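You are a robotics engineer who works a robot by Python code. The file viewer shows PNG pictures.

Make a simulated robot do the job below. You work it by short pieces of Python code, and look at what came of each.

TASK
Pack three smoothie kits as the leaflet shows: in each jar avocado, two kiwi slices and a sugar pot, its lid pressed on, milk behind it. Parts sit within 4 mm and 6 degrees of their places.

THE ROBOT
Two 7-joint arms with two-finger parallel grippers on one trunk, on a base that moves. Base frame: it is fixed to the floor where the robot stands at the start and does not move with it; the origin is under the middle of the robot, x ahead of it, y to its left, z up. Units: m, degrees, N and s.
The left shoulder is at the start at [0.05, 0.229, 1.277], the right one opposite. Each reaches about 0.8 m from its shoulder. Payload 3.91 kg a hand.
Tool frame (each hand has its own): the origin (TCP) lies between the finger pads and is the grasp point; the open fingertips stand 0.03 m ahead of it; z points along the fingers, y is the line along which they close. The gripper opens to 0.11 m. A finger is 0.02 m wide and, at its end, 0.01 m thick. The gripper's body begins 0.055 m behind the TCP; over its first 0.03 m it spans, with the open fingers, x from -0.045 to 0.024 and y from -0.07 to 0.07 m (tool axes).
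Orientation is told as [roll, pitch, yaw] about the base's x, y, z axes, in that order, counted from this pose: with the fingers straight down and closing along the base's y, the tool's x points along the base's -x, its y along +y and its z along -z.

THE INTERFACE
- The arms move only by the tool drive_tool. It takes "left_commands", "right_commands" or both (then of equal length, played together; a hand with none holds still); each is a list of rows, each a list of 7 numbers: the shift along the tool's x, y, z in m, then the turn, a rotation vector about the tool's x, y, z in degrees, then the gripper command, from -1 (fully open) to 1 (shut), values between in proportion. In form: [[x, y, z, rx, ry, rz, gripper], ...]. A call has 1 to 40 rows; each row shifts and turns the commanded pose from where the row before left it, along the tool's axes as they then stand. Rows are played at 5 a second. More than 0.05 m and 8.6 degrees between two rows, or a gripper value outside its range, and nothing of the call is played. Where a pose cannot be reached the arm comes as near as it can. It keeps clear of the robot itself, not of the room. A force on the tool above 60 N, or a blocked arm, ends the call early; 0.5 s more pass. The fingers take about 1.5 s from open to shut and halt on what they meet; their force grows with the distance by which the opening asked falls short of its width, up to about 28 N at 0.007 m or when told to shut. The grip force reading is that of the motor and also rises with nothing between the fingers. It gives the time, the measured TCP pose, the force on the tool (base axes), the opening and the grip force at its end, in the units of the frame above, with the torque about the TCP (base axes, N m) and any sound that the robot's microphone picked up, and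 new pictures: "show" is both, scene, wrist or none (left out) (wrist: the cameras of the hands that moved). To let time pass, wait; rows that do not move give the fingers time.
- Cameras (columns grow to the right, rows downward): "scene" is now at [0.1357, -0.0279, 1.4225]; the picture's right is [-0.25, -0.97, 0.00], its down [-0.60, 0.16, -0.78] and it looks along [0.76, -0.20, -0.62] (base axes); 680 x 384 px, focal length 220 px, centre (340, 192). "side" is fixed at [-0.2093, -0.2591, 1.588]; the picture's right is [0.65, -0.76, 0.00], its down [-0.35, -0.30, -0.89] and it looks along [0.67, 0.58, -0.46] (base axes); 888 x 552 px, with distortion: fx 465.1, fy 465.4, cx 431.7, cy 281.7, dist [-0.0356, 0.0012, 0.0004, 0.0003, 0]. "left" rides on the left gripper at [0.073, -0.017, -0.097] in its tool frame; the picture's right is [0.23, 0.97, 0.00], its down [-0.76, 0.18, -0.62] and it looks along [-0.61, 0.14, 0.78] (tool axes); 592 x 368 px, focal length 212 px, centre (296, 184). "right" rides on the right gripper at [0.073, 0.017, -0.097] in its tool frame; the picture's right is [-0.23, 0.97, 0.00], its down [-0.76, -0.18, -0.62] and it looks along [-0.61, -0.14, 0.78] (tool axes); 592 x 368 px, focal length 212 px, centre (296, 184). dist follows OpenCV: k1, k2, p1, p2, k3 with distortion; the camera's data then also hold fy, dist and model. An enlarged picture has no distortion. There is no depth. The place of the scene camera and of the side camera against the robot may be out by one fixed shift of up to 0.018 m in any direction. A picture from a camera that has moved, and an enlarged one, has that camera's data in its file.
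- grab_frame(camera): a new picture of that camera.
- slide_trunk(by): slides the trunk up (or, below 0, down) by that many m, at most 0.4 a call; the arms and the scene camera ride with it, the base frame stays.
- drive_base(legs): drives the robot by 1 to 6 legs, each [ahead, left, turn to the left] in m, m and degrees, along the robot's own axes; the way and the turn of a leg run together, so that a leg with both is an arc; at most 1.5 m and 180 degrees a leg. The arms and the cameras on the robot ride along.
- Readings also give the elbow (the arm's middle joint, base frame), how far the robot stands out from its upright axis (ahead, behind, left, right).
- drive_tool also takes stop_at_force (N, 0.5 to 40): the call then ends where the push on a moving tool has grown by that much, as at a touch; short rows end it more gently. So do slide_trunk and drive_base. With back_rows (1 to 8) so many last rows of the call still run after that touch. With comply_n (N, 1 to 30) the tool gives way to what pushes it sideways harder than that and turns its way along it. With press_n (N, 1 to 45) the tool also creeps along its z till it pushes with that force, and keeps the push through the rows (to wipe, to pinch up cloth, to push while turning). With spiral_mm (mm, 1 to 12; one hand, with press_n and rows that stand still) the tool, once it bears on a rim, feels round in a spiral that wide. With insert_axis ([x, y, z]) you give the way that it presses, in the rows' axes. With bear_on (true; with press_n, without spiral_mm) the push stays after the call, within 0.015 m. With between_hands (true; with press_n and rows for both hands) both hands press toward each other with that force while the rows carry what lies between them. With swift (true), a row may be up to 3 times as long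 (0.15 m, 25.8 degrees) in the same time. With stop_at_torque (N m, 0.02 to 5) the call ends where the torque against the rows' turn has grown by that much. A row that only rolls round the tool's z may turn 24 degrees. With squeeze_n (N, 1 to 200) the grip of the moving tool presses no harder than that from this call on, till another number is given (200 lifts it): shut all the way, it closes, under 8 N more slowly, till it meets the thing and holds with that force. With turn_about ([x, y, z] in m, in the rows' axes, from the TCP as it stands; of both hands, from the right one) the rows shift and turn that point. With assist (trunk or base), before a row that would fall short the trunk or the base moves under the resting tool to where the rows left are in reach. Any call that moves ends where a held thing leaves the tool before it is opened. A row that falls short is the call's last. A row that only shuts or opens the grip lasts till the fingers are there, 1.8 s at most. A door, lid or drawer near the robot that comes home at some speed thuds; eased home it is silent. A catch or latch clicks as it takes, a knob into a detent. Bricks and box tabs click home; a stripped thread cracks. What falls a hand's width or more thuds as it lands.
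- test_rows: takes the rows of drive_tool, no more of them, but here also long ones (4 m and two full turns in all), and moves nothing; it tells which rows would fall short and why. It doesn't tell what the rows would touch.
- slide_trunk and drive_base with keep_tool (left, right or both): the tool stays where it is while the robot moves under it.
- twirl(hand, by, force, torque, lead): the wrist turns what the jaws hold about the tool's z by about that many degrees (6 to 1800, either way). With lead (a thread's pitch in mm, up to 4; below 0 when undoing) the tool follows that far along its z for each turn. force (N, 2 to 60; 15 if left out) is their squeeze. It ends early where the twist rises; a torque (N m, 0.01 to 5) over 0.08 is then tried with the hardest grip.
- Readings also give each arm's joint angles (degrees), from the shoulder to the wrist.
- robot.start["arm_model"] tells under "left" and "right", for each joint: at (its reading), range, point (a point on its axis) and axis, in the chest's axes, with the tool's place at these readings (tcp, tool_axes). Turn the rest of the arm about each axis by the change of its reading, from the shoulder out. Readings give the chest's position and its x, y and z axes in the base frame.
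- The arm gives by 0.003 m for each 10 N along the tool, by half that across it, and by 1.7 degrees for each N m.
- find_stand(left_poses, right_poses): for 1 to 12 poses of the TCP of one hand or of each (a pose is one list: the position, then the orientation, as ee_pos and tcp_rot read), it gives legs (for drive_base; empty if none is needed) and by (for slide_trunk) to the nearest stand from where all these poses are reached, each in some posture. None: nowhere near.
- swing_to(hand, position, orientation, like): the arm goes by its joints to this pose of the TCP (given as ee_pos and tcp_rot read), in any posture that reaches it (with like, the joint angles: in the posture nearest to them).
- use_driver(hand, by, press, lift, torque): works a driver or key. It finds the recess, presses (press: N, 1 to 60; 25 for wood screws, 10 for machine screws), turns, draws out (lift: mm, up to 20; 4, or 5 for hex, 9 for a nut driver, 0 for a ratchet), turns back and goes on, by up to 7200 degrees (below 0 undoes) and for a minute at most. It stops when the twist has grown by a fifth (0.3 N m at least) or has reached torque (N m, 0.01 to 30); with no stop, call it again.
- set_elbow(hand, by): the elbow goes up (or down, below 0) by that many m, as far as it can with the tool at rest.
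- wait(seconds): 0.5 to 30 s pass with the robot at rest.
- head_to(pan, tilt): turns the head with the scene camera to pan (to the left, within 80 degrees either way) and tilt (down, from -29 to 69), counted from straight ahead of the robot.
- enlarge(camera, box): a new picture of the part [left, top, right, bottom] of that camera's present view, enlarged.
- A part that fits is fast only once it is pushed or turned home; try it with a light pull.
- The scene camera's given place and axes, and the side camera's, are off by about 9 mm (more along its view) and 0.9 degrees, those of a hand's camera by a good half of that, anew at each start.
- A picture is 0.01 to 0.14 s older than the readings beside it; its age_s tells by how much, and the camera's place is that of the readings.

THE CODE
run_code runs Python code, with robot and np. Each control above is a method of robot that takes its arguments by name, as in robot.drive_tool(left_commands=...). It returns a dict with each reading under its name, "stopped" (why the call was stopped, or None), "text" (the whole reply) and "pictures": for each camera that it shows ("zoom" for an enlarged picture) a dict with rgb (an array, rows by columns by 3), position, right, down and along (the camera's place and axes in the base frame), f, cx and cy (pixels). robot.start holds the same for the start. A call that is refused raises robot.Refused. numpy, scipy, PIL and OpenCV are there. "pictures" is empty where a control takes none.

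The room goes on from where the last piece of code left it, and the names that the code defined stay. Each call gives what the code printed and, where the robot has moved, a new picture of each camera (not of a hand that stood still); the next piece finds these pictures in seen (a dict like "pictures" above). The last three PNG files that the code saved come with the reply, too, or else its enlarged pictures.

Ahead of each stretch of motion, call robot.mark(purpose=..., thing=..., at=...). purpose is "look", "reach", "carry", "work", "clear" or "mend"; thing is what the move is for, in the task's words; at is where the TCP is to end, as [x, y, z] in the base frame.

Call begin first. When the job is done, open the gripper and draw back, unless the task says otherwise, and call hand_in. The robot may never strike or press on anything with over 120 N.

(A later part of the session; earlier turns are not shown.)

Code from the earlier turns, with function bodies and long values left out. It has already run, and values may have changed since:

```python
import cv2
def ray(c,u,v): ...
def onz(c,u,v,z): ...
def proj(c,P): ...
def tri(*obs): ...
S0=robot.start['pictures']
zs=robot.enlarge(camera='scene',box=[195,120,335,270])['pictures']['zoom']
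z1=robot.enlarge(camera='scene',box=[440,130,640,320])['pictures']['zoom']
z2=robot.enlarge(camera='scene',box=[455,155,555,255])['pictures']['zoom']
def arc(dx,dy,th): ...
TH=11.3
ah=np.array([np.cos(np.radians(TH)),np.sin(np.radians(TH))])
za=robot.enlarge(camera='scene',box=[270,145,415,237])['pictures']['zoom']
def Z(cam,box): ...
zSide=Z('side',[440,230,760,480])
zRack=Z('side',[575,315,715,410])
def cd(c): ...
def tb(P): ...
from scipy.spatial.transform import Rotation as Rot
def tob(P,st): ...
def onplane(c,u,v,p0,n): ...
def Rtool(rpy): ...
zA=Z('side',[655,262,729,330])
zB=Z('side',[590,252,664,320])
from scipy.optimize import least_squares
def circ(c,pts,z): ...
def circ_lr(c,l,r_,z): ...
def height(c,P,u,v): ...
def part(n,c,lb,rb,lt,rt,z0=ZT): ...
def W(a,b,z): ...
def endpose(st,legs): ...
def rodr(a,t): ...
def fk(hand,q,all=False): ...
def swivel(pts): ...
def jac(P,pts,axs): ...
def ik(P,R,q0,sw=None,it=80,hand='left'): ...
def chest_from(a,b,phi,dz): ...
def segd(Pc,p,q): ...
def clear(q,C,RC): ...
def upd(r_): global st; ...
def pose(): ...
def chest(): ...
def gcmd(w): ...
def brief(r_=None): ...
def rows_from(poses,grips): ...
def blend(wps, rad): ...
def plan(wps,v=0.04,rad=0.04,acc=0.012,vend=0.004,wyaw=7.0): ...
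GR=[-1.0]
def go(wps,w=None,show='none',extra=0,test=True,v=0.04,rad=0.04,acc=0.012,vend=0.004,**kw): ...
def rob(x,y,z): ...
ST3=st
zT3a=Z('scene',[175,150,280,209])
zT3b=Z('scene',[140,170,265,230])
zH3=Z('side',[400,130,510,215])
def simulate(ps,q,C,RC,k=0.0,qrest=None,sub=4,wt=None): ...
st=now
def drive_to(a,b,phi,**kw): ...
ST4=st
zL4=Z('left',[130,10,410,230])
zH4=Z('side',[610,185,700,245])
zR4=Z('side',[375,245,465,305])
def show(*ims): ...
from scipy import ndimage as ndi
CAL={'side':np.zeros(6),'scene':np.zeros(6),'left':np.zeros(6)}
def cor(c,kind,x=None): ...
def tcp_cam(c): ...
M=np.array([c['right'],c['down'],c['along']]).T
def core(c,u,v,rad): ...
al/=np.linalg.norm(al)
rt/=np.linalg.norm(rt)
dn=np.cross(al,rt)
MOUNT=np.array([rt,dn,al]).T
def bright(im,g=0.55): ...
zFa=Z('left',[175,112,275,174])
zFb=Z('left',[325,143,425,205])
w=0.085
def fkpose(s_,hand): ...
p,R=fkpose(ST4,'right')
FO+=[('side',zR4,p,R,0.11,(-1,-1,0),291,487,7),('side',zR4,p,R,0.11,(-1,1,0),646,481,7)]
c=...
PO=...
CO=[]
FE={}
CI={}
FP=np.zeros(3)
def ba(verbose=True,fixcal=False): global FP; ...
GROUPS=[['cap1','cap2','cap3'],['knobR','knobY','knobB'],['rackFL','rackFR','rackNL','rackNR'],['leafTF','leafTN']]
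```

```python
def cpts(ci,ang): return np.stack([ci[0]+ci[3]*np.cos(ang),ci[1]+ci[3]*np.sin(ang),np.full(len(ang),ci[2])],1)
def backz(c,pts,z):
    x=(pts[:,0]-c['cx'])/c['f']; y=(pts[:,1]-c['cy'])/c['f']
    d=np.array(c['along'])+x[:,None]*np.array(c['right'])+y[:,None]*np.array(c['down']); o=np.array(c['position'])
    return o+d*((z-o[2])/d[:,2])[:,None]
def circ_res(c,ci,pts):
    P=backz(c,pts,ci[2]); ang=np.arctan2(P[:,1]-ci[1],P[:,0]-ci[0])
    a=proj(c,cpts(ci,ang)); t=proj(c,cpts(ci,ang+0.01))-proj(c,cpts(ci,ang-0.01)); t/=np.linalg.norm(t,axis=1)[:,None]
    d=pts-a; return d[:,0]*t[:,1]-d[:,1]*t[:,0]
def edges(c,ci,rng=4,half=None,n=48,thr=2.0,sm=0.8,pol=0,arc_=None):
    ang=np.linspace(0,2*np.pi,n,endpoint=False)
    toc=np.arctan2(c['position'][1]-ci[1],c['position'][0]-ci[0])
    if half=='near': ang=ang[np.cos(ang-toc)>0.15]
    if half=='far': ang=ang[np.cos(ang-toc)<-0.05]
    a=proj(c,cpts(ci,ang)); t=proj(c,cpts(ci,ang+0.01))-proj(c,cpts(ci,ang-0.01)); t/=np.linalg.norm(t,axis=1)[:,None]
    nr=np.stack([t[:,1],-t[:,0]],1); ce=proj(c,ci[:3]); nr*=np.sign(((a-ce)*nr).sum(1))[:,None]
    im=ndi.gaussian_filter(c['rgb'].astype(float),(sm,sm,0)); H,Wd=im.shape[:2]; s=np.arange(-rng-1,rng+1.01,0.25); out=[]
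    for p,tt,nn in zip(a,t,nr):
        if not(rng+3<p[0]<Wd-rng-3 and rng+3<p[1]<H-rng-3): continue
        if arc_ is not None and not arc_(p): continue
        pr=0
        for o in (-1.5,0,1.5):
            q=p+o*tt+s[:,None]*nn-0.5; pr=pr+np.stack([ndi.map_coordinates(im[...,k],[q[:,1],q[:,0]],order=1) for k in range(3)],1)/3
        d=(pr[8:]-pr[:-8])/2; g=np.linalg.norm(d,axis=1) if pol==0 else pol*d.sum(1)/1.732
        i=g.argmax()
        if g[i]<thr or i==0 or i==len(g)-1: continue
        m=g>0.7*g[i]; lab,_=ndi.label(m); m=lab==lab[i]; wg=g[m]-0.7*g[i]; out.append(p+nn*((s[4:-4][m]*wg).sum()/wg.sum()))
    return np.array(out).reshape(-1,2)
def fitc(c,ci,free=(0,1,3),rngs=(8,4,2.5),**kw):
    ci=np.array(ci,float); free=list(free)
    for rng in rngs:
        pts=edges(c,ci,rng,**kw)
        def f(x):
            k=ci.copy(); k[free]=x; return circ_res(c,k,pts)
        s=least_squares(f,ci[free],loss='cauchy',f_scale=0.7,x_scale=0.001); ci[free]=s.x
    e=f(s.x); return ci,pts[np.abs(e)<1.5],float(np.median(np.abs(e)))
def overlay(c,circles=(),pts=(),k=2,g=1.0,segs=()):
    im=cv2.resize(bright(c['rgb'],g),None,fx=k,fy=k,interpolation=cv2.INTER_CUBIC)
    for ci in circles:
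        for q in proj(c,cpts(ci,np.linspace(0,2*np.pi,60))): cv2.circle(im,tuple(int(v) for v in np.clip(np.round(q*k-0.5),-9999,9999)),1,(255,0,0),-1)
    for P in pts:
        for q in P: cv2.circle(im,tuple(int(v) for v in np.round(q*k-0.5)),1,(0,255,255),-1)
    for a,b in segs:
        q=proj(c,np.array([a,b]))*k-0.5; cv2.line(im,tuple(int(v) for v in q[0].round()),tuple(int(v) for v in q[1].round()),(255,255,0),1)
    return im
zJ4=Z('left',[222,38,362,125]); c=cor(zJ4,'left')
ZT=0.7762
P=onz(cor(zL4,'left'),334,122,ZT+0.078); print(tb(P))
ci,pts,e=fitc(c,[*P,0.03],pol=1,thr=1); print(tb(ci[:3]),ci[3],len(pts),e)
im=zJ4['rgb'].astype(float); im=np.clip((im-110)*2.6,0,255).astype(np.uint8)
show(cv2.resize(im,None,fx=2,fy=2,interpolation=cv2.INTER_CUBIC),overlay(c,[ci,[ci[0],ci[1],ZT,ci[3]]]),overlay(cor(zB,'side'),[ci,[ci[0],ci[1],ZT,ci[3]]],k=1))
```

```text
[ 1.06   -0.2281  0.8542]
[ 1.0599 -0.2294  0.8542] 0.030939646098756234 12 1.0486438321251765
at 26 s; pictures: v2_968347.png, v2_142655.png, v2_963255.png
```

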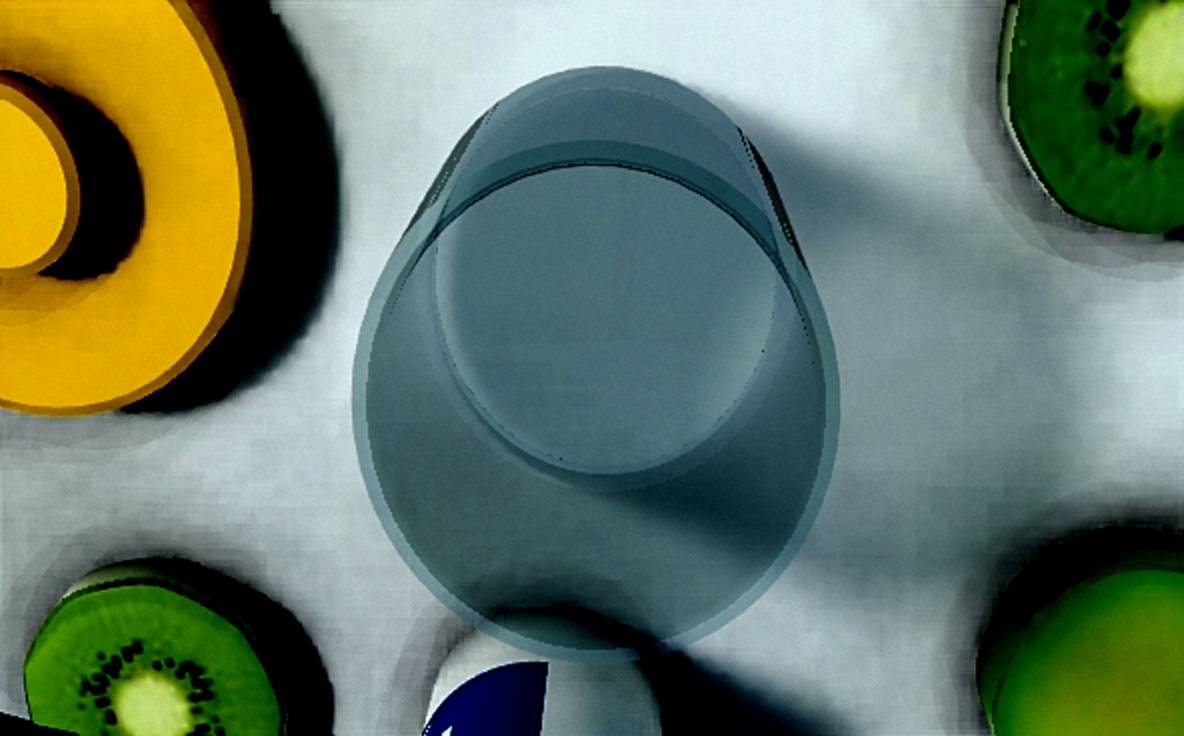

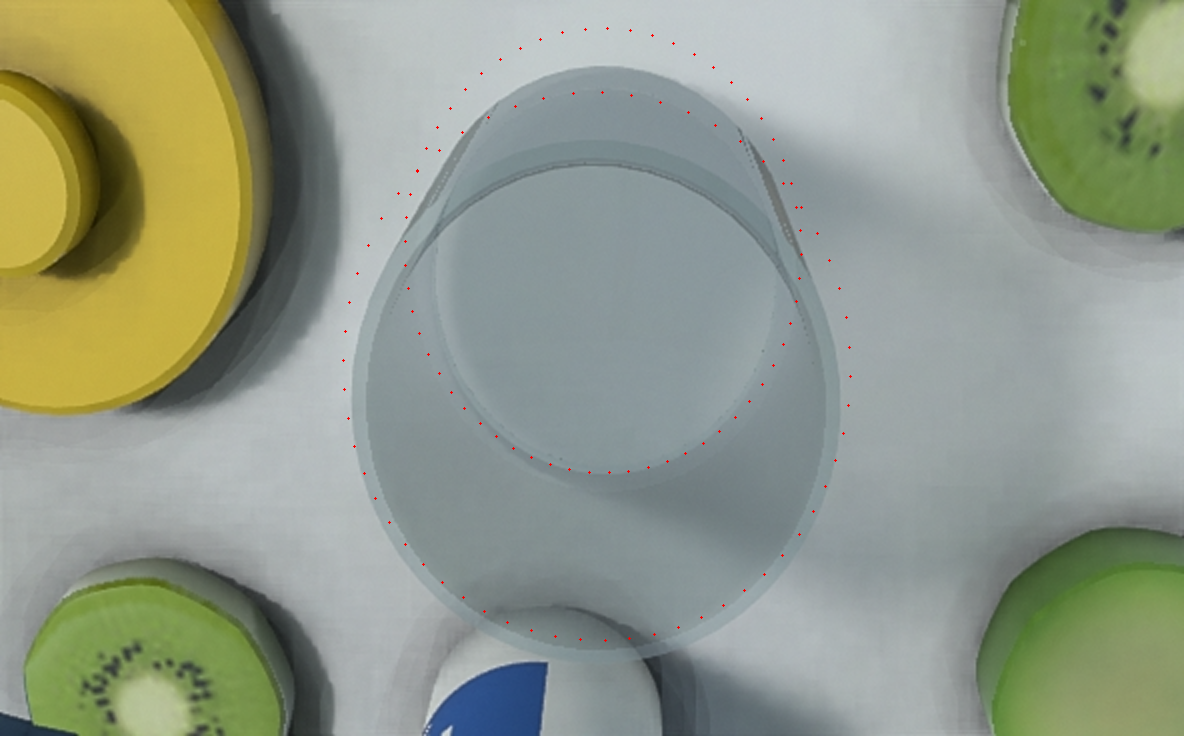

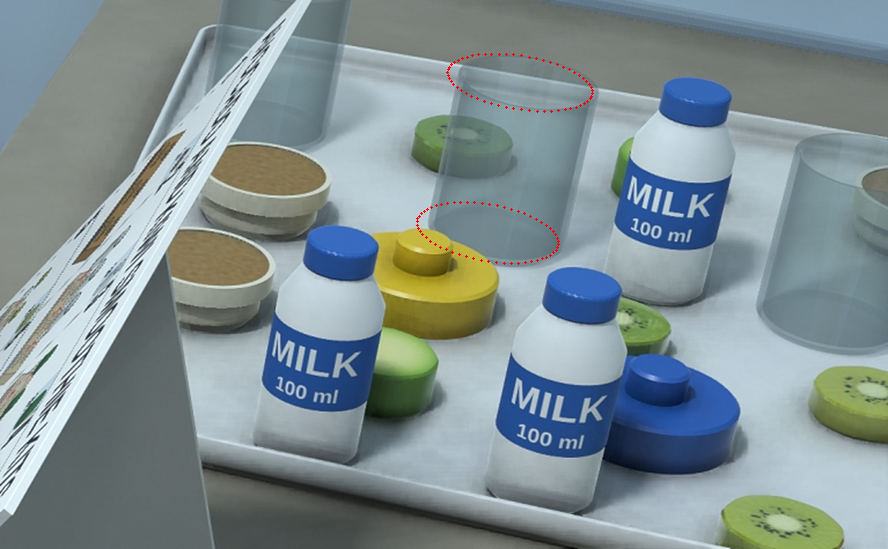

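```python
def search(c,ci,span=0.008,step=0.001,half=None,pol=0,sm=1.5,drs=(0,),cap=8):
    im=ndi.gaussian_filter(c['rgb'].astype(float),(sm,sm,0)); ang=np.linspace(0,2*np.pi,60,endpoint=False)
    toc=np.arctan2(c['position'][1]-ci[1],c['position'][0]-ci[0])
    if half=='near': ang=ang[np.cos(ang-toc)>0.15]
    if half=='far': ang=ang[np.cos(ang-toc)<-0.05]
    best=(-1e9,None); ci=np.array(ci,float)
    a0=proj(c,cpts(ci,ang)); t=proj(c,cpts(ci,ang+0.01))-a0; t/=np.linalg.norm(t,axis=1)[:,None]; nr=np.stack([t[:,1],-t[:,0]],1); nr*=np.sign(((a0-proj(c,ci[:3]))*nr).sum(1))[:,None]
    def smp(q): return np.stack([ndi.map_coordinates(im[...,k],[q[:,1]-.5,q[:,0]-.5],order=1,mode='nearest') for k in range(3)],1)
    for dr in drs:
      for dx in np.arange(-span,span+1e-6,step):
        for dy in np.arange(-span,span+1e-6,step):
            k=ci+[dx,dy,0,dr]; a=proj(c,cpts(k,ang)); d=(smp(a+1.5*nr)-smp(a-1.5*nr))/3
            g=np.linalg.norm(d,axis=1) if pol==0 else pol*d.sum(1)/1.732
            sc=np.clip(g,-1,cap).mean()
            if sc>best[0]: best=(sc,k)
    return best[1]
def pr(n,ci,pts=(),e=0): print(n,tb(ci[:3]),'r %.4f'%ci[3],len(pts),round(e,2))
c=cor(zJ4,'left')
P,R_=circ(c,[(176,200),(420,205),(300,331),(297.5,70)],0.854); print(tb(P),R_)
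ci,pts,e=fitc(c,[*P,R_],rngs=(3,2.5),pol=1,thr=0.8); pr('jarB top',ci,pts,e); CI['jB']=ci; CO.append(('left',zJ4,'jB',pts,2.0))
cb,ptb,e=fitc(c,[ci[0],ci[1],ZT,ci[3]],free=(2,),rngs=(4,2.5),pol=1,thr=0.8,half='near',arc_=lambda p:p[1]<55); pr('jarB bottom',cb,ptb,e)
ims=[overlay(c,[ci,cb],[pts,ptb])]
c=cor(zB,'side'); k=search(c,ci,0.004,pol=1,half='far'); ci2,pts,e=fitc(c,k,free=(0,1),rngs=(3,2),pol=1,thr=0.8,half='far'); pr('side top',ci2,pts,e); CO.append(('side',zB,'jB',pts,2.0))
ims.append(overlay(c,[ci,cb],[pts],k=1))
c=cor(zRack,'side'); hs=[];ps=[]
for n,u,v,r_ in [('Jred',360,130,.0305),('Jyel',335,225,.0305),('Jblu',307,330,.0305),('Mred',520,169,.0225),('Myel',504,268,.0225),('Mblu',485,379,.0225)]:
    k,pts,e=fitc(c,[*onz(c,u,v,0.8044),r_],pol=1); pr(n,k,pts,e); CI[n]=k; hs.append(k); ps.append(pts); CO.append(('side',zRack,n,pts,2.0))
ims.append(overlay(c,hs,ps,k=1))
c=cor(zs,'scene')
for n in ('Jred','Jyel','Jblu','Mred','Myel','Mblu'):
    k,pts,e=fitc(c,CI[n],pol=1,rngs=(3,2)); pr(n+' scene',k,pts,e); CO.append(('scene',zs,n,pts,2.0))
GROUPS[2]+=['Jred','Jyel','Jblu','Mred','Myel','Mblu']
show(*ims)
```

```text
[ 1.0596 -0.2331  0.854 ] 0.030120960614028785
jarB top [ 1.0596 -0.2332  0.854 ] r 0.0302 40 0.08
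jarB bottom [ 1.0596 -0.2332  0.7766] r 0.0302 9 0.61
side top [ 1.0622 -0.233   0.854 ] r 0.0302 22 0.39
Jred [ 0.6152 -0.2897  0.8044] r 0.0307 48 0.14
Jyel [ 0.5236 -0.2925  0.8044] r 0.0307 48 0.12
Jblu [ 0.4319 -0.2952  0.8044] r 0.0307 48 0.14
Mred [ 0.6178 -0.3665  0.8044] r 0.0218 48 0.06
Myel [ 0.5261 -0.3693  0.8044] r 0.0218 48 0.09
Mblu [ 0.4346 -0.3721  0.8044] r 0.0218 48 0.09
Jred scene [ 0.611  -0.2892  0.8044] r 0.0303 48 0.05
Jyel scene [ 0.5195 -0.2923  0.8044] r 0.0303 48 0.06
Jblu scene [ 0.428  -0.2953  0.8044] r 0.0304 48 0.04
Mred scene [ 0.6138 -0.3657  0.8044] r 0.0212 48 0.05
Myel scene [ 0.5224 -0.3687  0.8044] r 0.0214 48 0.06
Mblu scene [ 0.4308 -0.3719  0.8044] r 0.0215 48 0.04
at 26 s; pictures: v2_769014.png, v2_94507.png, v2_595824.png
```

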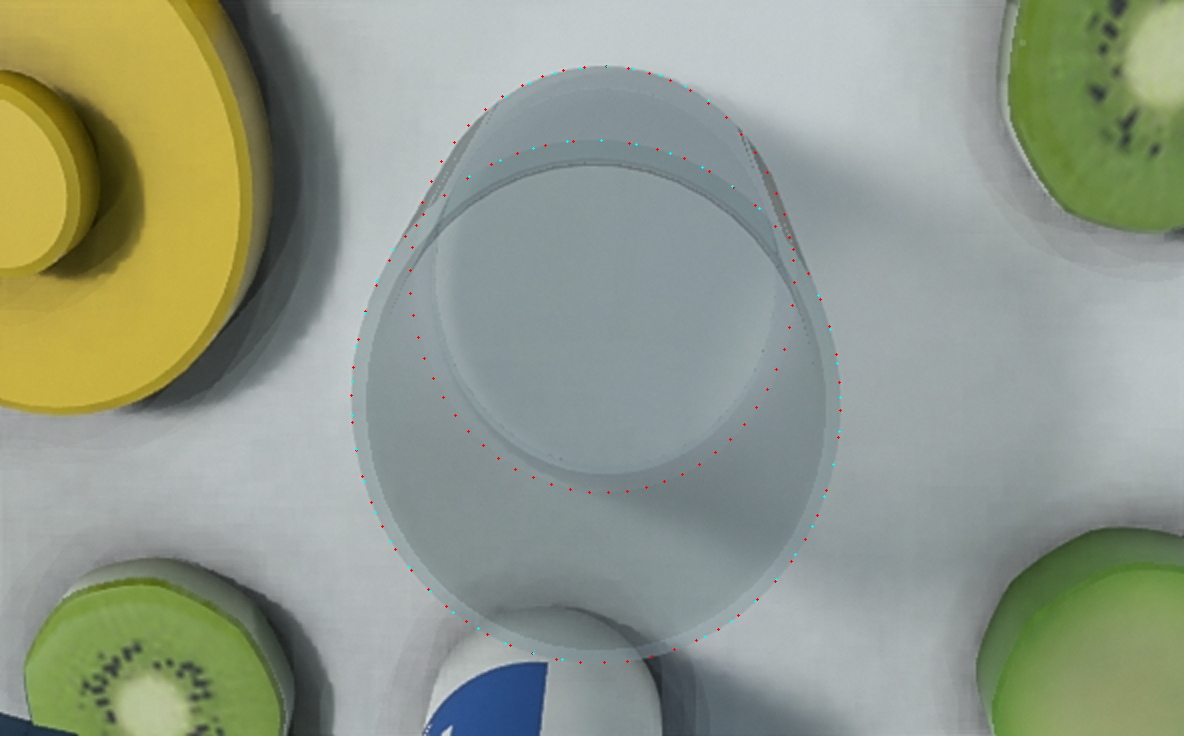

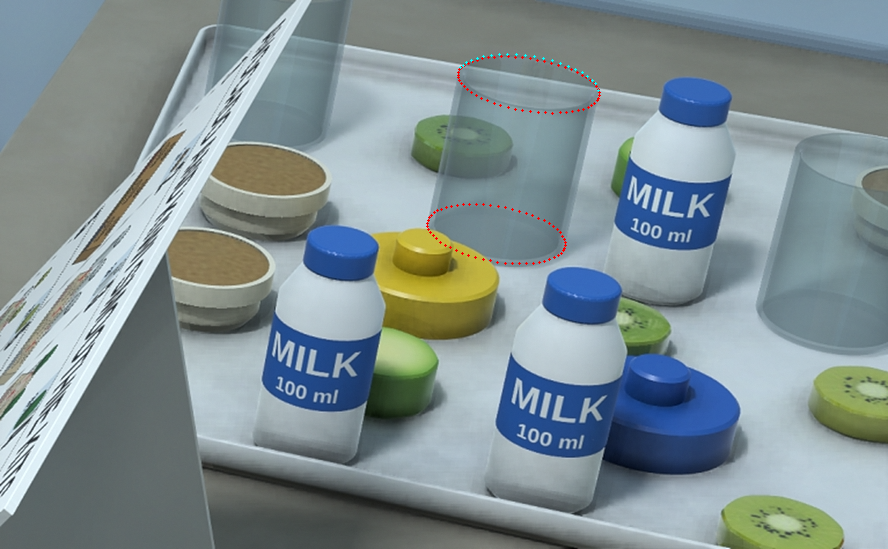

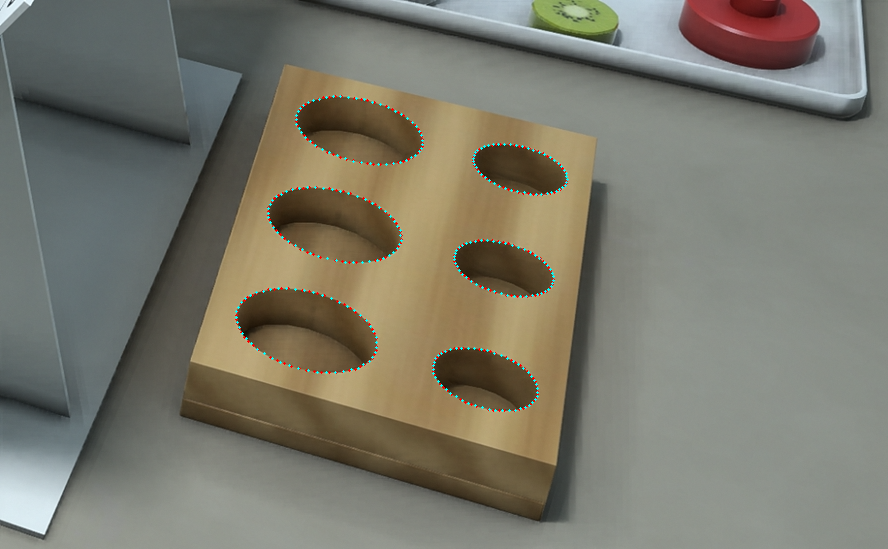

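```python
s=ba(False)
for n in CI: pr(n,CI[n])
# leaflet model from the calibrated side camera
c=cor(zSide,'side')
for n,u,v in [('bot near',233,331),('gusset near foot',395,342),('gusset far foot',441,238),('stand',386,386),('stand',461,212),('gusset near front',262,303)]: print(n,tb(onz(c,u,v,0.776)))
print(tb(FE['leafTF']),tb(FE['leafTN']))
def pose():
    c=robot.grab_frame(camera='left')['pictures']['left']; return tcp_cam(c)
def yawof(R): return Rot.from_matrix(R@np.diag([-1,1,-1])).as_euler('xyz',degrees=True)[2]
def plan(wps,v=0.04,rad=0.04,acc=0.012,vend=0.004,wyaw=7.0,start=None):
    if start is None:
        p,R=pose(); start=[*p,yawof(R)]
    start=list(start); start[3]+=360*round((wps[0][3]-start[3])/360)
    B=blend([start]+list(wps),rad)
    d=np.diff(B,axis=0); ds=np.maximum(np.linalg.norm(d[:,:3],axis=1),np.abs(d[:,3])*v/wyaw)+1e-9
    s=np.r_[0,np.cumsum(ds)]; L=s[-1]
    for n in range(1,200):
        steps=np.array([min(v,acc*(i+1),vend+acc*0.6*(n-1-i)) for i in range(n)])
        if steps.sum()>=L: break
    ss=np.cumsum(steps)*L/steps.sum()
    Q=np.stack([np.interp(ss,s,B[:,k]) for k in range(4)],1)
    return [(x[:3],Rtool([0,0,x[3]])) for x in Q]
YR=TH-180
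C,RC=chest(); q=np.array(st['left_joint angles']); cur=[*pose()[0],-93.6]
def simseg(wps,name):
    global q,cur
    ps=plan(wps,start=cur); Q=simulate(ps,q,C,RC,sub=2); q=Q[-1]; cur=wps[-1]
    err=max(np.linalg.norm(C+RC@fk('left',x)[0]-p[0]) for x,p in zip(Q,ps))
    print(name,len(ps),q.round(),'sw %.0f clear %.3f err %.4f maxdq %.0f'%(swivel(fk('left',q,True)[2]),min(clear(x,C,RC) for x in Q),err,np.abs(np.diff(Q,axis=0)).max()))
for t,y,h in [((1.06,-.233,.85),-94,'Jblu'),((1.045,-.378,.85),-94,'Jyel'),((1.135,-.115,.85),-94,'Jred'),((0.89,-.21,.808),-94,'Jblu'),((1.13,-.295,.808),-94,'Jyel'),((0.837,-.108,.808),-94,'Jred'),((0.96,-.4,.808),-94,'Jblu')]:
    simseg([[*cur[:2],0.96,cur[3]],[*W(t[0],t[1],0.96),y],[*W(*t),y]],'pick')
    simseg([[*W(t[0],t[1],0.96),y],[*W(0.76,-0.32,0.96),YR+10],[*CI[h][:2],0.95,YR],[*CI[h][:2],0.86,YR]],h)
```

```text
jB [ 1.0593 -0.2333  0.8553] r 0.0300 0 0
Jred [ 0.6092 -0.2899  0.8066] r 0.0306 0 0
Jyel [ 0.5176 -0.2926  0.8066] r 0.0306 0 0
Jblu [ 0.426  -0.2954  0.8066] r 0.0306 0 0
Mred [ 0.6119 -0.3664  0.8065] r 0.0217 0 0
Myel [ 0.5202 -0.3692  0.8065] r 0.0217 0 0
Mblu [ 0.4286 -0.3719  0.8066] r 0.0217 0 0
bot near [ 0.2738 -0.0286  0.776 ]
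gusset near foot [ 0.3508 -0.2088  0.776 ]
gusset far foot [ 0.605  -0.2105  0.776 ]
stand [ 0.2689 -0.2187  0.776 ]
stand [ 0.6878 -0.2219  0.776 ]
gusset near front [ 0.3436 -0.0407  0.776 ]
[ 0.6942 -0.18    1.0334] [ 0.2732 -0.18    1.0334]
pick 8 [  59.  112. -134.   89.  126.  -21.   -9.] sw 161 clear 0.247 err 0.0001 maxdq 5
Jblu 26 [ 62.  26. -65.  28.  68. -73. -30.] sw 72 clear 0.007 err 0.0001 maxdq 11
pick 25 [  41.   90. -120.   51.  162.  -41.  -32.] sw 167 clear 0.009 err 0.0001 maxdq 10
Jyel 24 [ 50.  48. -64.  62.  69. -74. -18.] sw 81 clear 0.005 err 0.0001 maxdq 8
pick 25 [  71.  132. -147.   96.  112.  -18.  -16.] sw 158 clear -0.032 err 0.0155 maxdq 10
Jred 23 [ 43.  64. -66.  80.  74. -68. -16.] sw 93 clear 0.004 err 0.0001 maxdq 7
pick 20 [  31.   95. -101.  102.   70.  -22.   65.] sw 152 clear -0.021 err 0.0001 maxdq 7
Jblu 27 [ 62.  26. -66.  28.  68. -73. -30.] sw 73 clear 0.007 err 0.0001 maxdq 11
pick 28 [ 103.  115. -147.   56.  128.  -41.  -29.] sw 129 clear 0.006 err 0.1217 maxdq 12
Jyel 25 [ 64.  50. -91.  62.  84. -64. -16.] sw 100 clear 0.005 err 0.0607 maxdq 11
pick 20 [  59.   90. -131.  120.   33.  -35.  106.] sw 148 clear -0.032 err 0.0001 maxdq 10
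Jred 22 [ 60.  66. -91.  80.  82. -60. -14.] sw 105 clear -0.006 err 0.0001 maxdq 11
pick 20 [  47.   79. -121.   45.  154.  -40.  -19.] sw 161 clear 0.005 err 0.0001 maxdq 10
Jblu 27 [ 67.  27. -88.  28.  88. -68. -28.] sw 94 clear 0.007 err 0.0001 maxdq 13
at 26 s; pictures: none, as the robot has not moved
```

```python
c=cor(zSide,'side'); a3=np.r_[ah,0]
g1=tb(onplane(c,372,200,W(0.349,0,0),a3)); print('gusset top',g1)
LF=np.array([W(a,-0.029+(-0.182+0.029)*t,0.776+(1.036-0.776)*t) for a in np.linspace(0.271,0.696,64) for t in np.linspace(0,1,32)]+[W(a,-0.212+(g1[1]+0.21)*t,0.776+(g1[2]-0.776)*t) for a in (0.35,0.605) for t in np.linspace(0,1,32)])
def boxd(Pc,p,R,lo,hi):
    L=(Pc-p)@R; return np.linalg.norm(np.maximum(np.maximum(np.array(lo)-L,L-np.array(hi)),0),axis=1).min()
def clear(q,C,RC,parts=False):
    p,r_,pts,axs=fk('left',q,True); pts=pts@RC.T+C; p=RC@p+C; r_=RC@r_; a6=RC@axs[5]
    d=[segd(LF,pts[1],pts[3])-0.05,np.linalg.norm(LF-pts[3],axis=1).min()-0.065,segd(LF,pts[3],pts[5])-0.042,segd(LF,pts[5]-0.02*a6,pts[5]+0.02*a6)-0.042,segd(LF,pts[5],p-0.11*r_[:,2])-0.04,
       boxd(LF,p,r_,[-0.024,-0.068,-0.11],[0.024,0.068,-0.04]),boxd(LF,p,r_,[-0.046,-0.02,-0.11],[0,0.02,-0.05]),boxd(LF,p,r_,[-0.03,-0.055,-0.05],[0.03,0.055,0.06]),np.linalg.norm(LF-(p+r_@[0.08,-0.017,-0.108]),axis=1).min()-0.022]
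    return np.round(d,3) if parts else min(d)
def go(wps,w=None,show='none',extra=0,test=True,v=0.04,rad=0.04,acc=0.012,vend=0.004,minclear=0.012,dry=False,wdelay=0,**kw):
    p,R=pose(); ps=plan(wps,v,rad,acc,vend,start=[*p,yawof(R)]); ps+= [ps[-1]]*extra
    g=GR[0] if w is None else gcmd(w); rows=[]
    for i,(P,Rn) in enumerate(ps):
        rows.append([*map(float,R.T@(P-p)),*map(float,np.degrees(Rot.from_matrix(R.T@Rn).as_rotvec())),float(g if i>=wdelay else GR[0])]); p,R=P,Rn
    if test:
        C,RC=chest(); Q=simulate(ps,st['left_joint angles'],C,RC,sub=2); cl=[clear(x,C,RC) for x in Q]; i=int(np.argmin(cl))
        print('sim end',Q[-1].round(),'sw %.0f'%swivel(fk('left',Q[-1],True)[2]),'min clear %.3f'%cl[i],'row',i,'part',int(np.argmin(clear(Q[i],C,RC,True))))
        t=robot.test_rows(left_commands=rows)['text']
        if t!='every row is in reach': print('TEST:',t); raise RuntimeError('not reachable')
        if cl[i]<minclear: raise RuntimeError('too close')
    if dry: return
    GR[0]=g
    r_=upd(robot.drive_tool(left_commands=rows,show=show,**kw)); brief(r_)
    p,R=pose(); print('   rows',len(rows),'err(mm, a b z)',((tb(p)-tb(ps[-1][0]))*1000).round(1),'rpy',Rot.from_matrix(R@np.diag([-1,1,-1])).as_euler('xyz',degrees=True).round(2)); return r_
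def brief(r_=None):
    r_=r_ or st; q=r_['left_joint angles']; C,RC=chest()
    print('t',r_['time_s'],'stop',r_['stopped'],'tcp',tb(r_['left_ee_pos']),'F',r_['left_wrist_force'],'T',r_['left_torque'],'w',r_['left_grip_width'],'gf',r_['left_finger_force'])
    print('   q',q,'sw %.0f'%swivel(fk('left',q,True)[2]),'clear %.3f'%clear(q,C,RC),'chest',tb(C),r_['robot x, y, heading'][2])
    known=('time_s','left_','right_','trunk travel','robot x','stands out','chest','head pan','at ','left joints allow')
    for l in r_['text'].split('\n'):
        if not l.startswith(known): print('   >>',l)
robot.mark(purpose='reach',thing='jar',at=[*map(float,CI['jB'][:2]),0.85])
r=go([[*CI['jB'][:2],0.905,-94]])
zL5=Z('left',[150,0,440,180]); zH5=Z('side',[590,215,700,300]); zL5w=Z('left',[0,0,330,230])
c=cor(zL5,'left'); show(overlay(c,[CI['jB']]),zH5['rgb'],zL5w['rgb'])
```

```text
gusset top [ 0.349  -0.1567  0.9659]
sim end [  50.  120. -120.   96.  122.  -27.   -6.] sw 155 min clear 0.298 row 5 part 5
t 27.1 stop None tcp [ 1.0587 -0.233   0.9044] F [-0.1, -0.1, 0.1] T [-0.01, -0.01, 0.01] w 0.0849 gf 0.1
   q [49.8, 120.7, -120.2, 96.4, 121.0, -26.6, -5.2] sw 155 clear 0.297 chest [0.756  0.3143 1.2744] -138.4
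   rows 6 err(mm, a b z) [ 0.7 -0.1 -0.1] rpy [ 7.000e-02  5.000e-02 -9.376e+01]
at 27 s; pictures: scene, left, side, v3_766158.png, v3_37724.png, v3_484848.png
```

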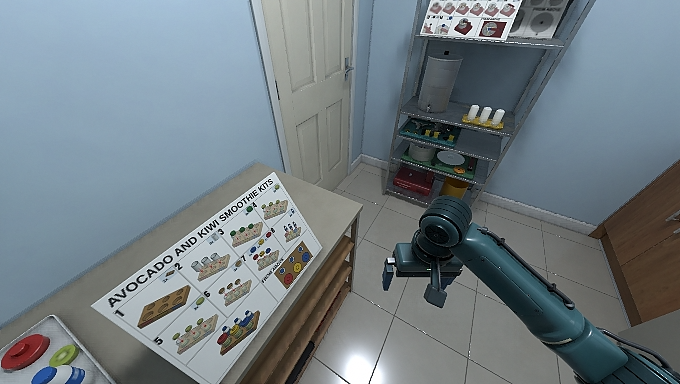

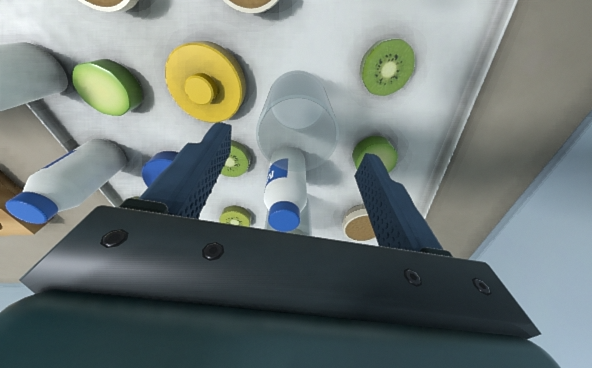

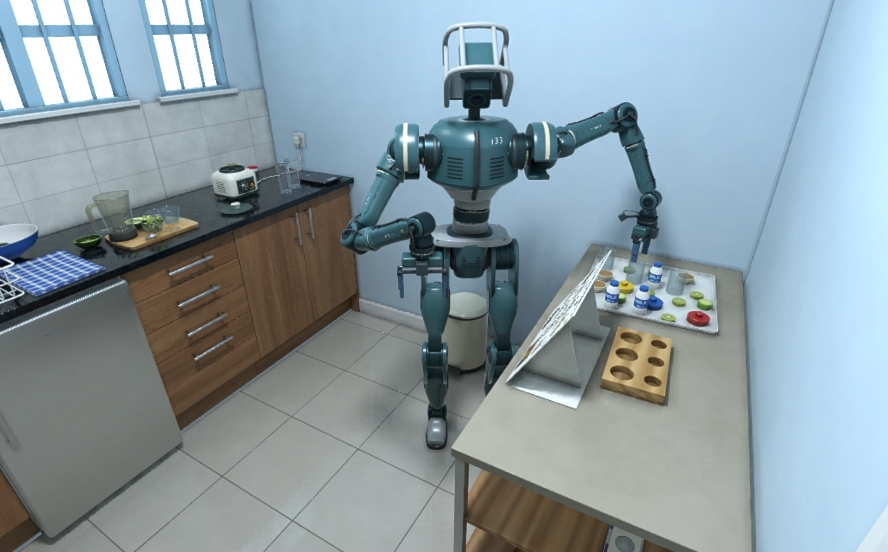

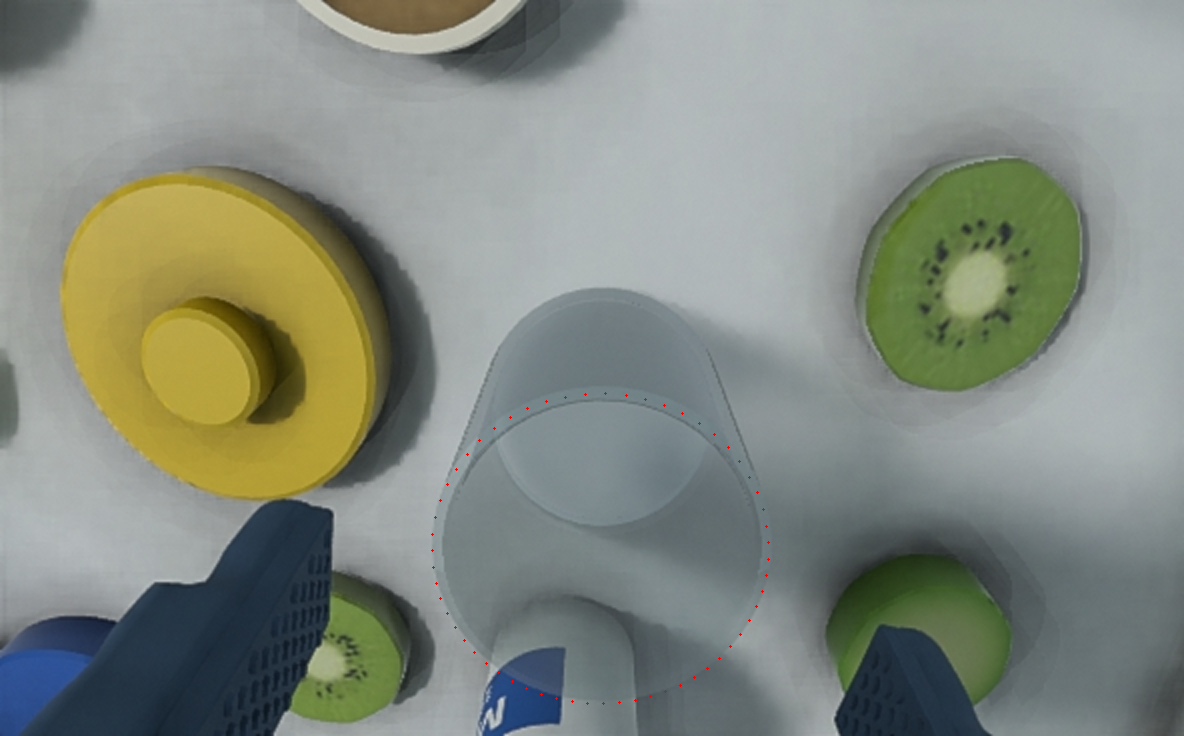

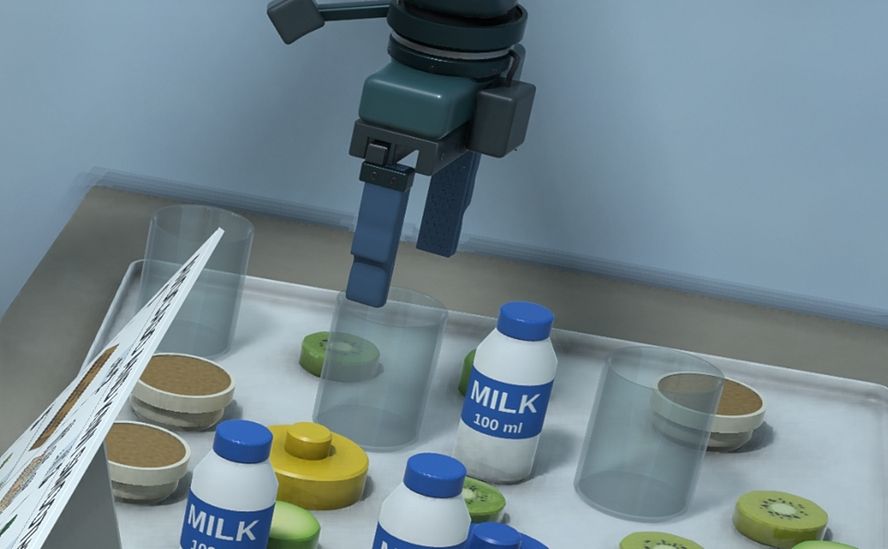

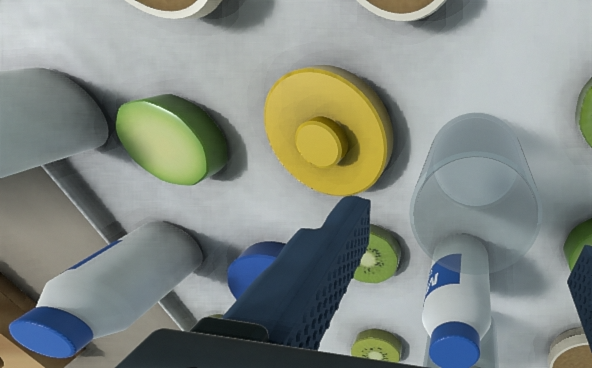

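```python
def addcore(kind,c,n,sig=1.0):
    cc=cor(c,kind); u,v=proj(cc,FE[n]); rad=np.linalg.norm(proj(cc,FE[n]+0.009*np.array(cc['right']))-[u,v])
    if not(rad<u<c['rgb'].shape[1]-rad and rad<v<c['rgb'].shape[0]-rad): return
    uu,vv=core(c,u,v,rad); print(n,kind,'core off',round(uu-u,1),round(vv-v,1))
    if np.hypot(uu-u,vv-v)<0.5*rad: PO.append((kind,c,n,uu,vv,sig))
for n in ('k1','k2'): addcore('left',zL5,n,0.7)
addcore('left',zL5w,'k4',0.7)
PO+=[('left',zL5,'knobY',99.5,182.5,1.0),('left',zL5w,'cap3',455,350,1.5),('left',zL5w,'cap2',43,334,2.5)]
c=cor(zL5,'left'); P,R_=circ(c,[(216.5,272),(385,272),(301,351.5),(301,193)],CI['jB'][2])
ci,pts,e=fitc(c,[*P,R_],rngs=(2.5,2),pol=1,thr=0.8); pr('jarB',ci,pts,e); CO.append(('left',zL5,'jB',pts,1.5))
p,R=tcp_cam(zL5)
FO+=[('side',zH5,p,R,0.085,(1,1,0),416,249,1.5),('side',zH5,p,R,0.085,(-1,1,0),454,257,1.5),('side',zH5,p,R,0.085,(1,-1,1),345,300,2.5),('side',zH5,p,R,0.085,(-1,-1,1),385,308,2.5)]
# the head camera's early views count less
PO[:]=[(k,c,n,u,v,max(s,3.0) if k=='scene' else s) for k,c,n,u,v,s in PO]
CO[:]=[(k,c,n,p_,8.0 if k=='scene' else s) for k,c,n,p_,s in CO]
s=ba()
for n in CI: pr(n,CI[n])
for n in FE: print(n,tb(FE[n]))
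```

```text
k1 left core off 2.9 -1.7
k2 left core off 1.4 -0.4
k4 left core off -0.2 -0.3
jarB [ 1.0598 -0.2322  0.8553] r 0.0302 21 0.12
side [-0.04 -0.41  0.51] [-6.9 -4.  -2.5]
scene [ 0.06  0.05 -0.47] [ -0.3 -12.1  22.4]
left [ 0.56 -0.03  0.06] [-1.4  1.8  5.5]
finger [ 1.20955976e+00 -1.21059972e-01  6.16393684e-04] cost 29.45331975773437
big: []
fing: [('left', [0.6, -2.9]), ('left', [-0.3, 0.6]), ('left', [0.1, 0.8]), ('left', [-0.6, 0.0]), ('side', [2.3, 0.5]), ('side', [0.7, 0.8]), ('side', [2.0, 0.2]), ('side', [-1.5, 1.4]), ('side', [-0.1, -0.1]), ('side', [0.4, 0.6]), ('side', [0.4, 1.6]), ('side', [-1.0, 1.1]), ('side', [-2.4, -7.5]), ('side', [-0.5, -6.2]), ('side', [0.4, -1.8]), ('side', [-3.7, -0.2]), ('side', [-0.2, -2.1]), ('side', [-5.7, 0.2])]
jB [ 1.0597 -0.2322  0.8552] r 0.0301 0 0
Jred [ 0.6084 -0.2881  0.8079] r 0.0305 0 0
Jyel [ 0.5171 -0.2907  0.8079] r 0.0305 0 0
Jblu [ 0.4257 -0.2933  0.8079] r 0.0305 0 0
Mred [ 0.6107 -0.3644  0.8079] r 0.0217 0 0
Myel [ 0.5194 -0.3671  0.8079] r 0.0217 0 0
Mblu [ 0.4281 -0.3696  0.8079] r 0.0217 0 0
avo3 [ 0.9783 -0.476   0.793 ]
cap1 [ 0.8221 -0.1914  0.8717]
cap2 [ 0.8301 -0.2832  0.8715]
cap3 [ 1.0462 -0.3011  0.8716]
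k1 [ 1.1427 -0.2022  0.7865]
k2 [ 0.979  -0.2938  0.7864]
k3 [ 0.8277 -0.3748  0.7863]
k4 [ 0.9624 -0.3972  0.7863]
k5 [ 1.0437 -0.4491  0.7863]
k6 [ 0.8377 -0.1079  0.7864]
knobB [ 0.9031 -0.3163  0.8054]
knobR [ 0.8664 -0.4608  0.8054]
knobY [ 0.9763 -0.2085  0.8055]
leafTF [ 0.6954 -0.1784  1.0333]
leafTN [ 0.2745 -0.1785  1.0333]
pot1 [ 1.0325 -0.1313  0.7969]
rackFL [ 0.6537 -0.2434  0.8079]
rackFR [ 0.659  -0.395   0.8079]
rackNL [ 0.3769 -0.2511  0.8079]
rackNR [ 0.3819 -0.4035  0.8079]
at 27 s; pictures: none, as the robot has not moved
```

```python
def go(wps,w=None,show='none',extra=0,test=True,v=0.04,rad=0.04,acc=0.012,vend=0.004,minclear=0.012,dry=False,wdelay=0,then=None,first=None,**kw):
    p,R=pose(); ps=plan(wps,v,rad,acc,vend,start=[*p,yawof(R)]); ps+= [ps[-1]]*extra
    g0=GR[0]; rows=[]
    if first is not None: g0=gcmd(first); rows.append([0,0,0,0,0,0,g0])
    g=g0 if w is None else gcmd(w)
    for i,(P,Rn) in enumerate(ps):
        rows.append([*map(float,R.T@(P-p)),*map(float,np.degrees(Rot.from_matrix(R.T@Rn).as_rotvec())),float(g if i>=wdelay else g0)]); p,R=P,Rn
    if then is not None: g=gcmd(then); rows.append([0,0,0,0,0,0,g])
    if test:
        C,RC=chest(); Q=simulate(ps,st['left_joint angles'],C,RC,sub=2); cl=[clear(x,C,RC) for x in Q]; i=int(np.argmin(cl))
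        print('sim end',Q[-1].round(),'sw %.0f'%swivel(fk('left',Q[-1],True)[2]),'min clear %.3f'%cl[i],'row',i,'part',int(np.argmin(clear(Q[i],C,RC,True))))
        t=robot.test_rows(left_commands=rows)['text']
        if t!='every row is in reach': print('TEST:',t); raise RuntimeError('not reachable')
        if cl[i]<minclear: raise RuntimeError('too close')
    if dry: return
    GR[0]=g
    r_=upd(robot.drive_tool(left_commands=rows,show=show,**kw)); brief(r_)
    p,R=pose(); print('   rows',len(rows),'err(mm, a b z)',((tb(p)-tb(ps[-1][0]))*1000).round(1),'rpy',Rot.from_matrix(R@np.diag([-1,1,-1])).as_euler('xyz',degrees=True).round(2)); return r_
np.set_printoptions(suppress=True,linewidth=170)
r=go([[*CI['jB'][:2],0.850,-94]],extra=1,then=0.0,squeeze_n=15)
zL6=Z('left',[170,50,430,230]); zH6=Z('side',[595,235,680,300])
show(zL6['rgb'],zH6['rgb'])
```

```text
sim end [  59.  112. -134.   89.  125.  -21.   -9.] sw 160 min clear 0.299 row 0 part 5
t 30.0 stop None tcp [ 1.0586 -0.2309  0.8502] F [0.8, 0.3, -0.3] T [0.03, 0.04, 0.02] w 0.0586 gf 13.9
   q [58.5, 112.3, -133.2, 89.7, 124.9, -20.7, -8.1] sw 160 clear 0.303 chest [0.7561 0.3143 1.2744] -138.4
   rows 7 err(mm, a b z) [-2.   0.6 -0.8] rpy [  0.07  -0.05 -94.23]
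at 30 s; pictures: scene, left, side, v4_942282.png, v4_614779.png
```

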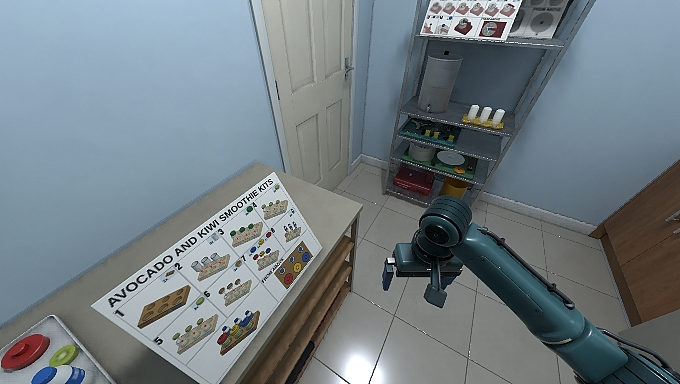

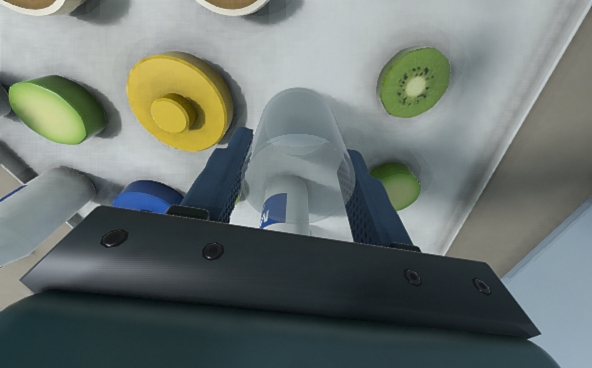

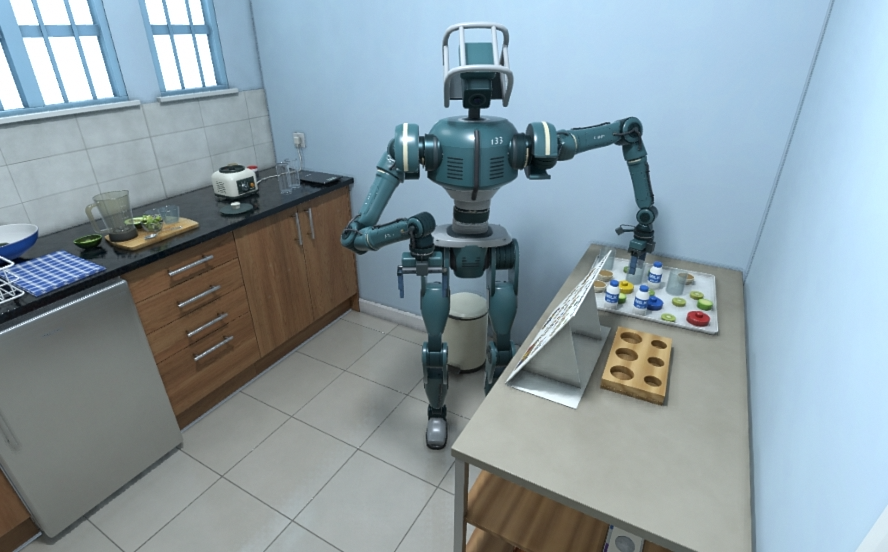

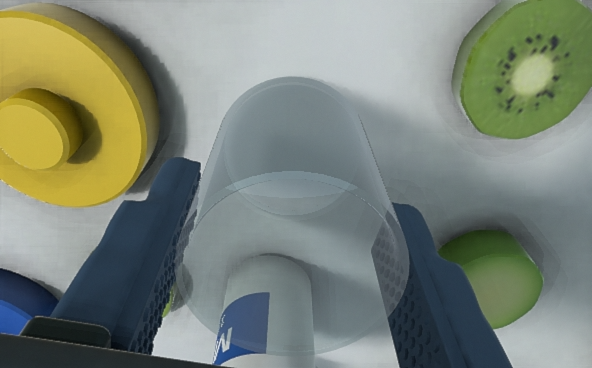

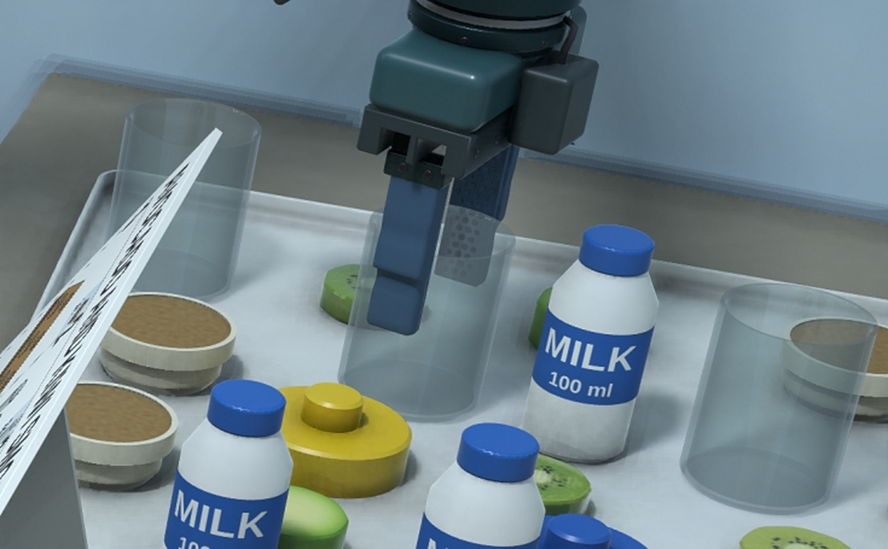

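```python
def intool(c):
    # the corrected hand camera in a level frame with the TCP at the origin (x = -tool x, y = tool y, z up)
    p,R=tcp_cam(c); A=np.diag([-1,1,-1])@R.T; cc=cor(c,'left'); d=dict(cc)
    d['position']=A@(cc['position']-p)
    for k in ('right','down','along'): d[k]=A@cc[k]
    return d
for n in ('k1',): addcore('left',zL6,n,1.0)
PO+=[('left',zL6,'knobY',29,135,2.0)] if False else []
ct=intool(zL6); k=search(ct,[0,0,0.006,0.0301],0.003,0.0005,pol=1,sm=1.0); ci,pts,e=fitc(ct,k,free=(0,1,2),rngs=(2.5,2),thr=0.8); print('rim in hand',ci.round(4),len(pts),e)
cb,ptb,e=fitc(ct,[ci[0],ci[1],ci[2]-0.0785,0.0301],free=(0,1),rngs=(4,2),pol=1,thr=0.8,half='near',arc_=lambda p:p[1]<125); print('bottom',cb.round(4),len(ptb),e)
show(overlay(ct,[ci,cb],[pts,ptb]))
h=CI['Jblu']; p,R=pose()
robot.mark(purpose='carry',thing='jar',at=[float(h[0]),float(h[1]),0.855])
r=go([[*p[:2],0.968,-94],[*W(0.78,-0.315,0.968),YR+5],[*h[:2],0.95,YR],[*h[:2],0.902,YR]],rad=[0.04,0.1,0.04])
zL7=Z('left',[170,20,430,200]); zH7=Z('side',[580,315,690,410])
show(zL7['rgb'],zH7['rgb'])
```

```text
k1 left core off -7.9 0.1
rim in hand [ 0.0004 -0.0003  0.0056  0.0301] 41 0.27740437691160746
bottom [-0.0002  0.0001 -0.0729  0.0301] 16 0.212677807425788
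sim end [ 63.  31. -65.  41.  67. -79. -24.] sw 73 min clear 0.044 row 22 part 5
t 35.5 stop None tcp [ 0.4258 -0.293   0.9043] F [0.5, 0.2, -0.4] T [0.02, 0.03, 0.03] w 0.0586 gf 13.7
   q [61.9, 32.3, -63.0, 43.0, 66.3, -79.7, -22.8] sw 71 clear 0.047 chest [0.756  0.3144 1.2745] -138.4
   rows 26 err(mm, a b z) [2.3 0.1 2.5] rpy [  -0.07   -0.47 -168.5 ]
at 36 s; pictures: scene, left, side, v4_822965.png, v5_672012.png, v5_359994.png
```

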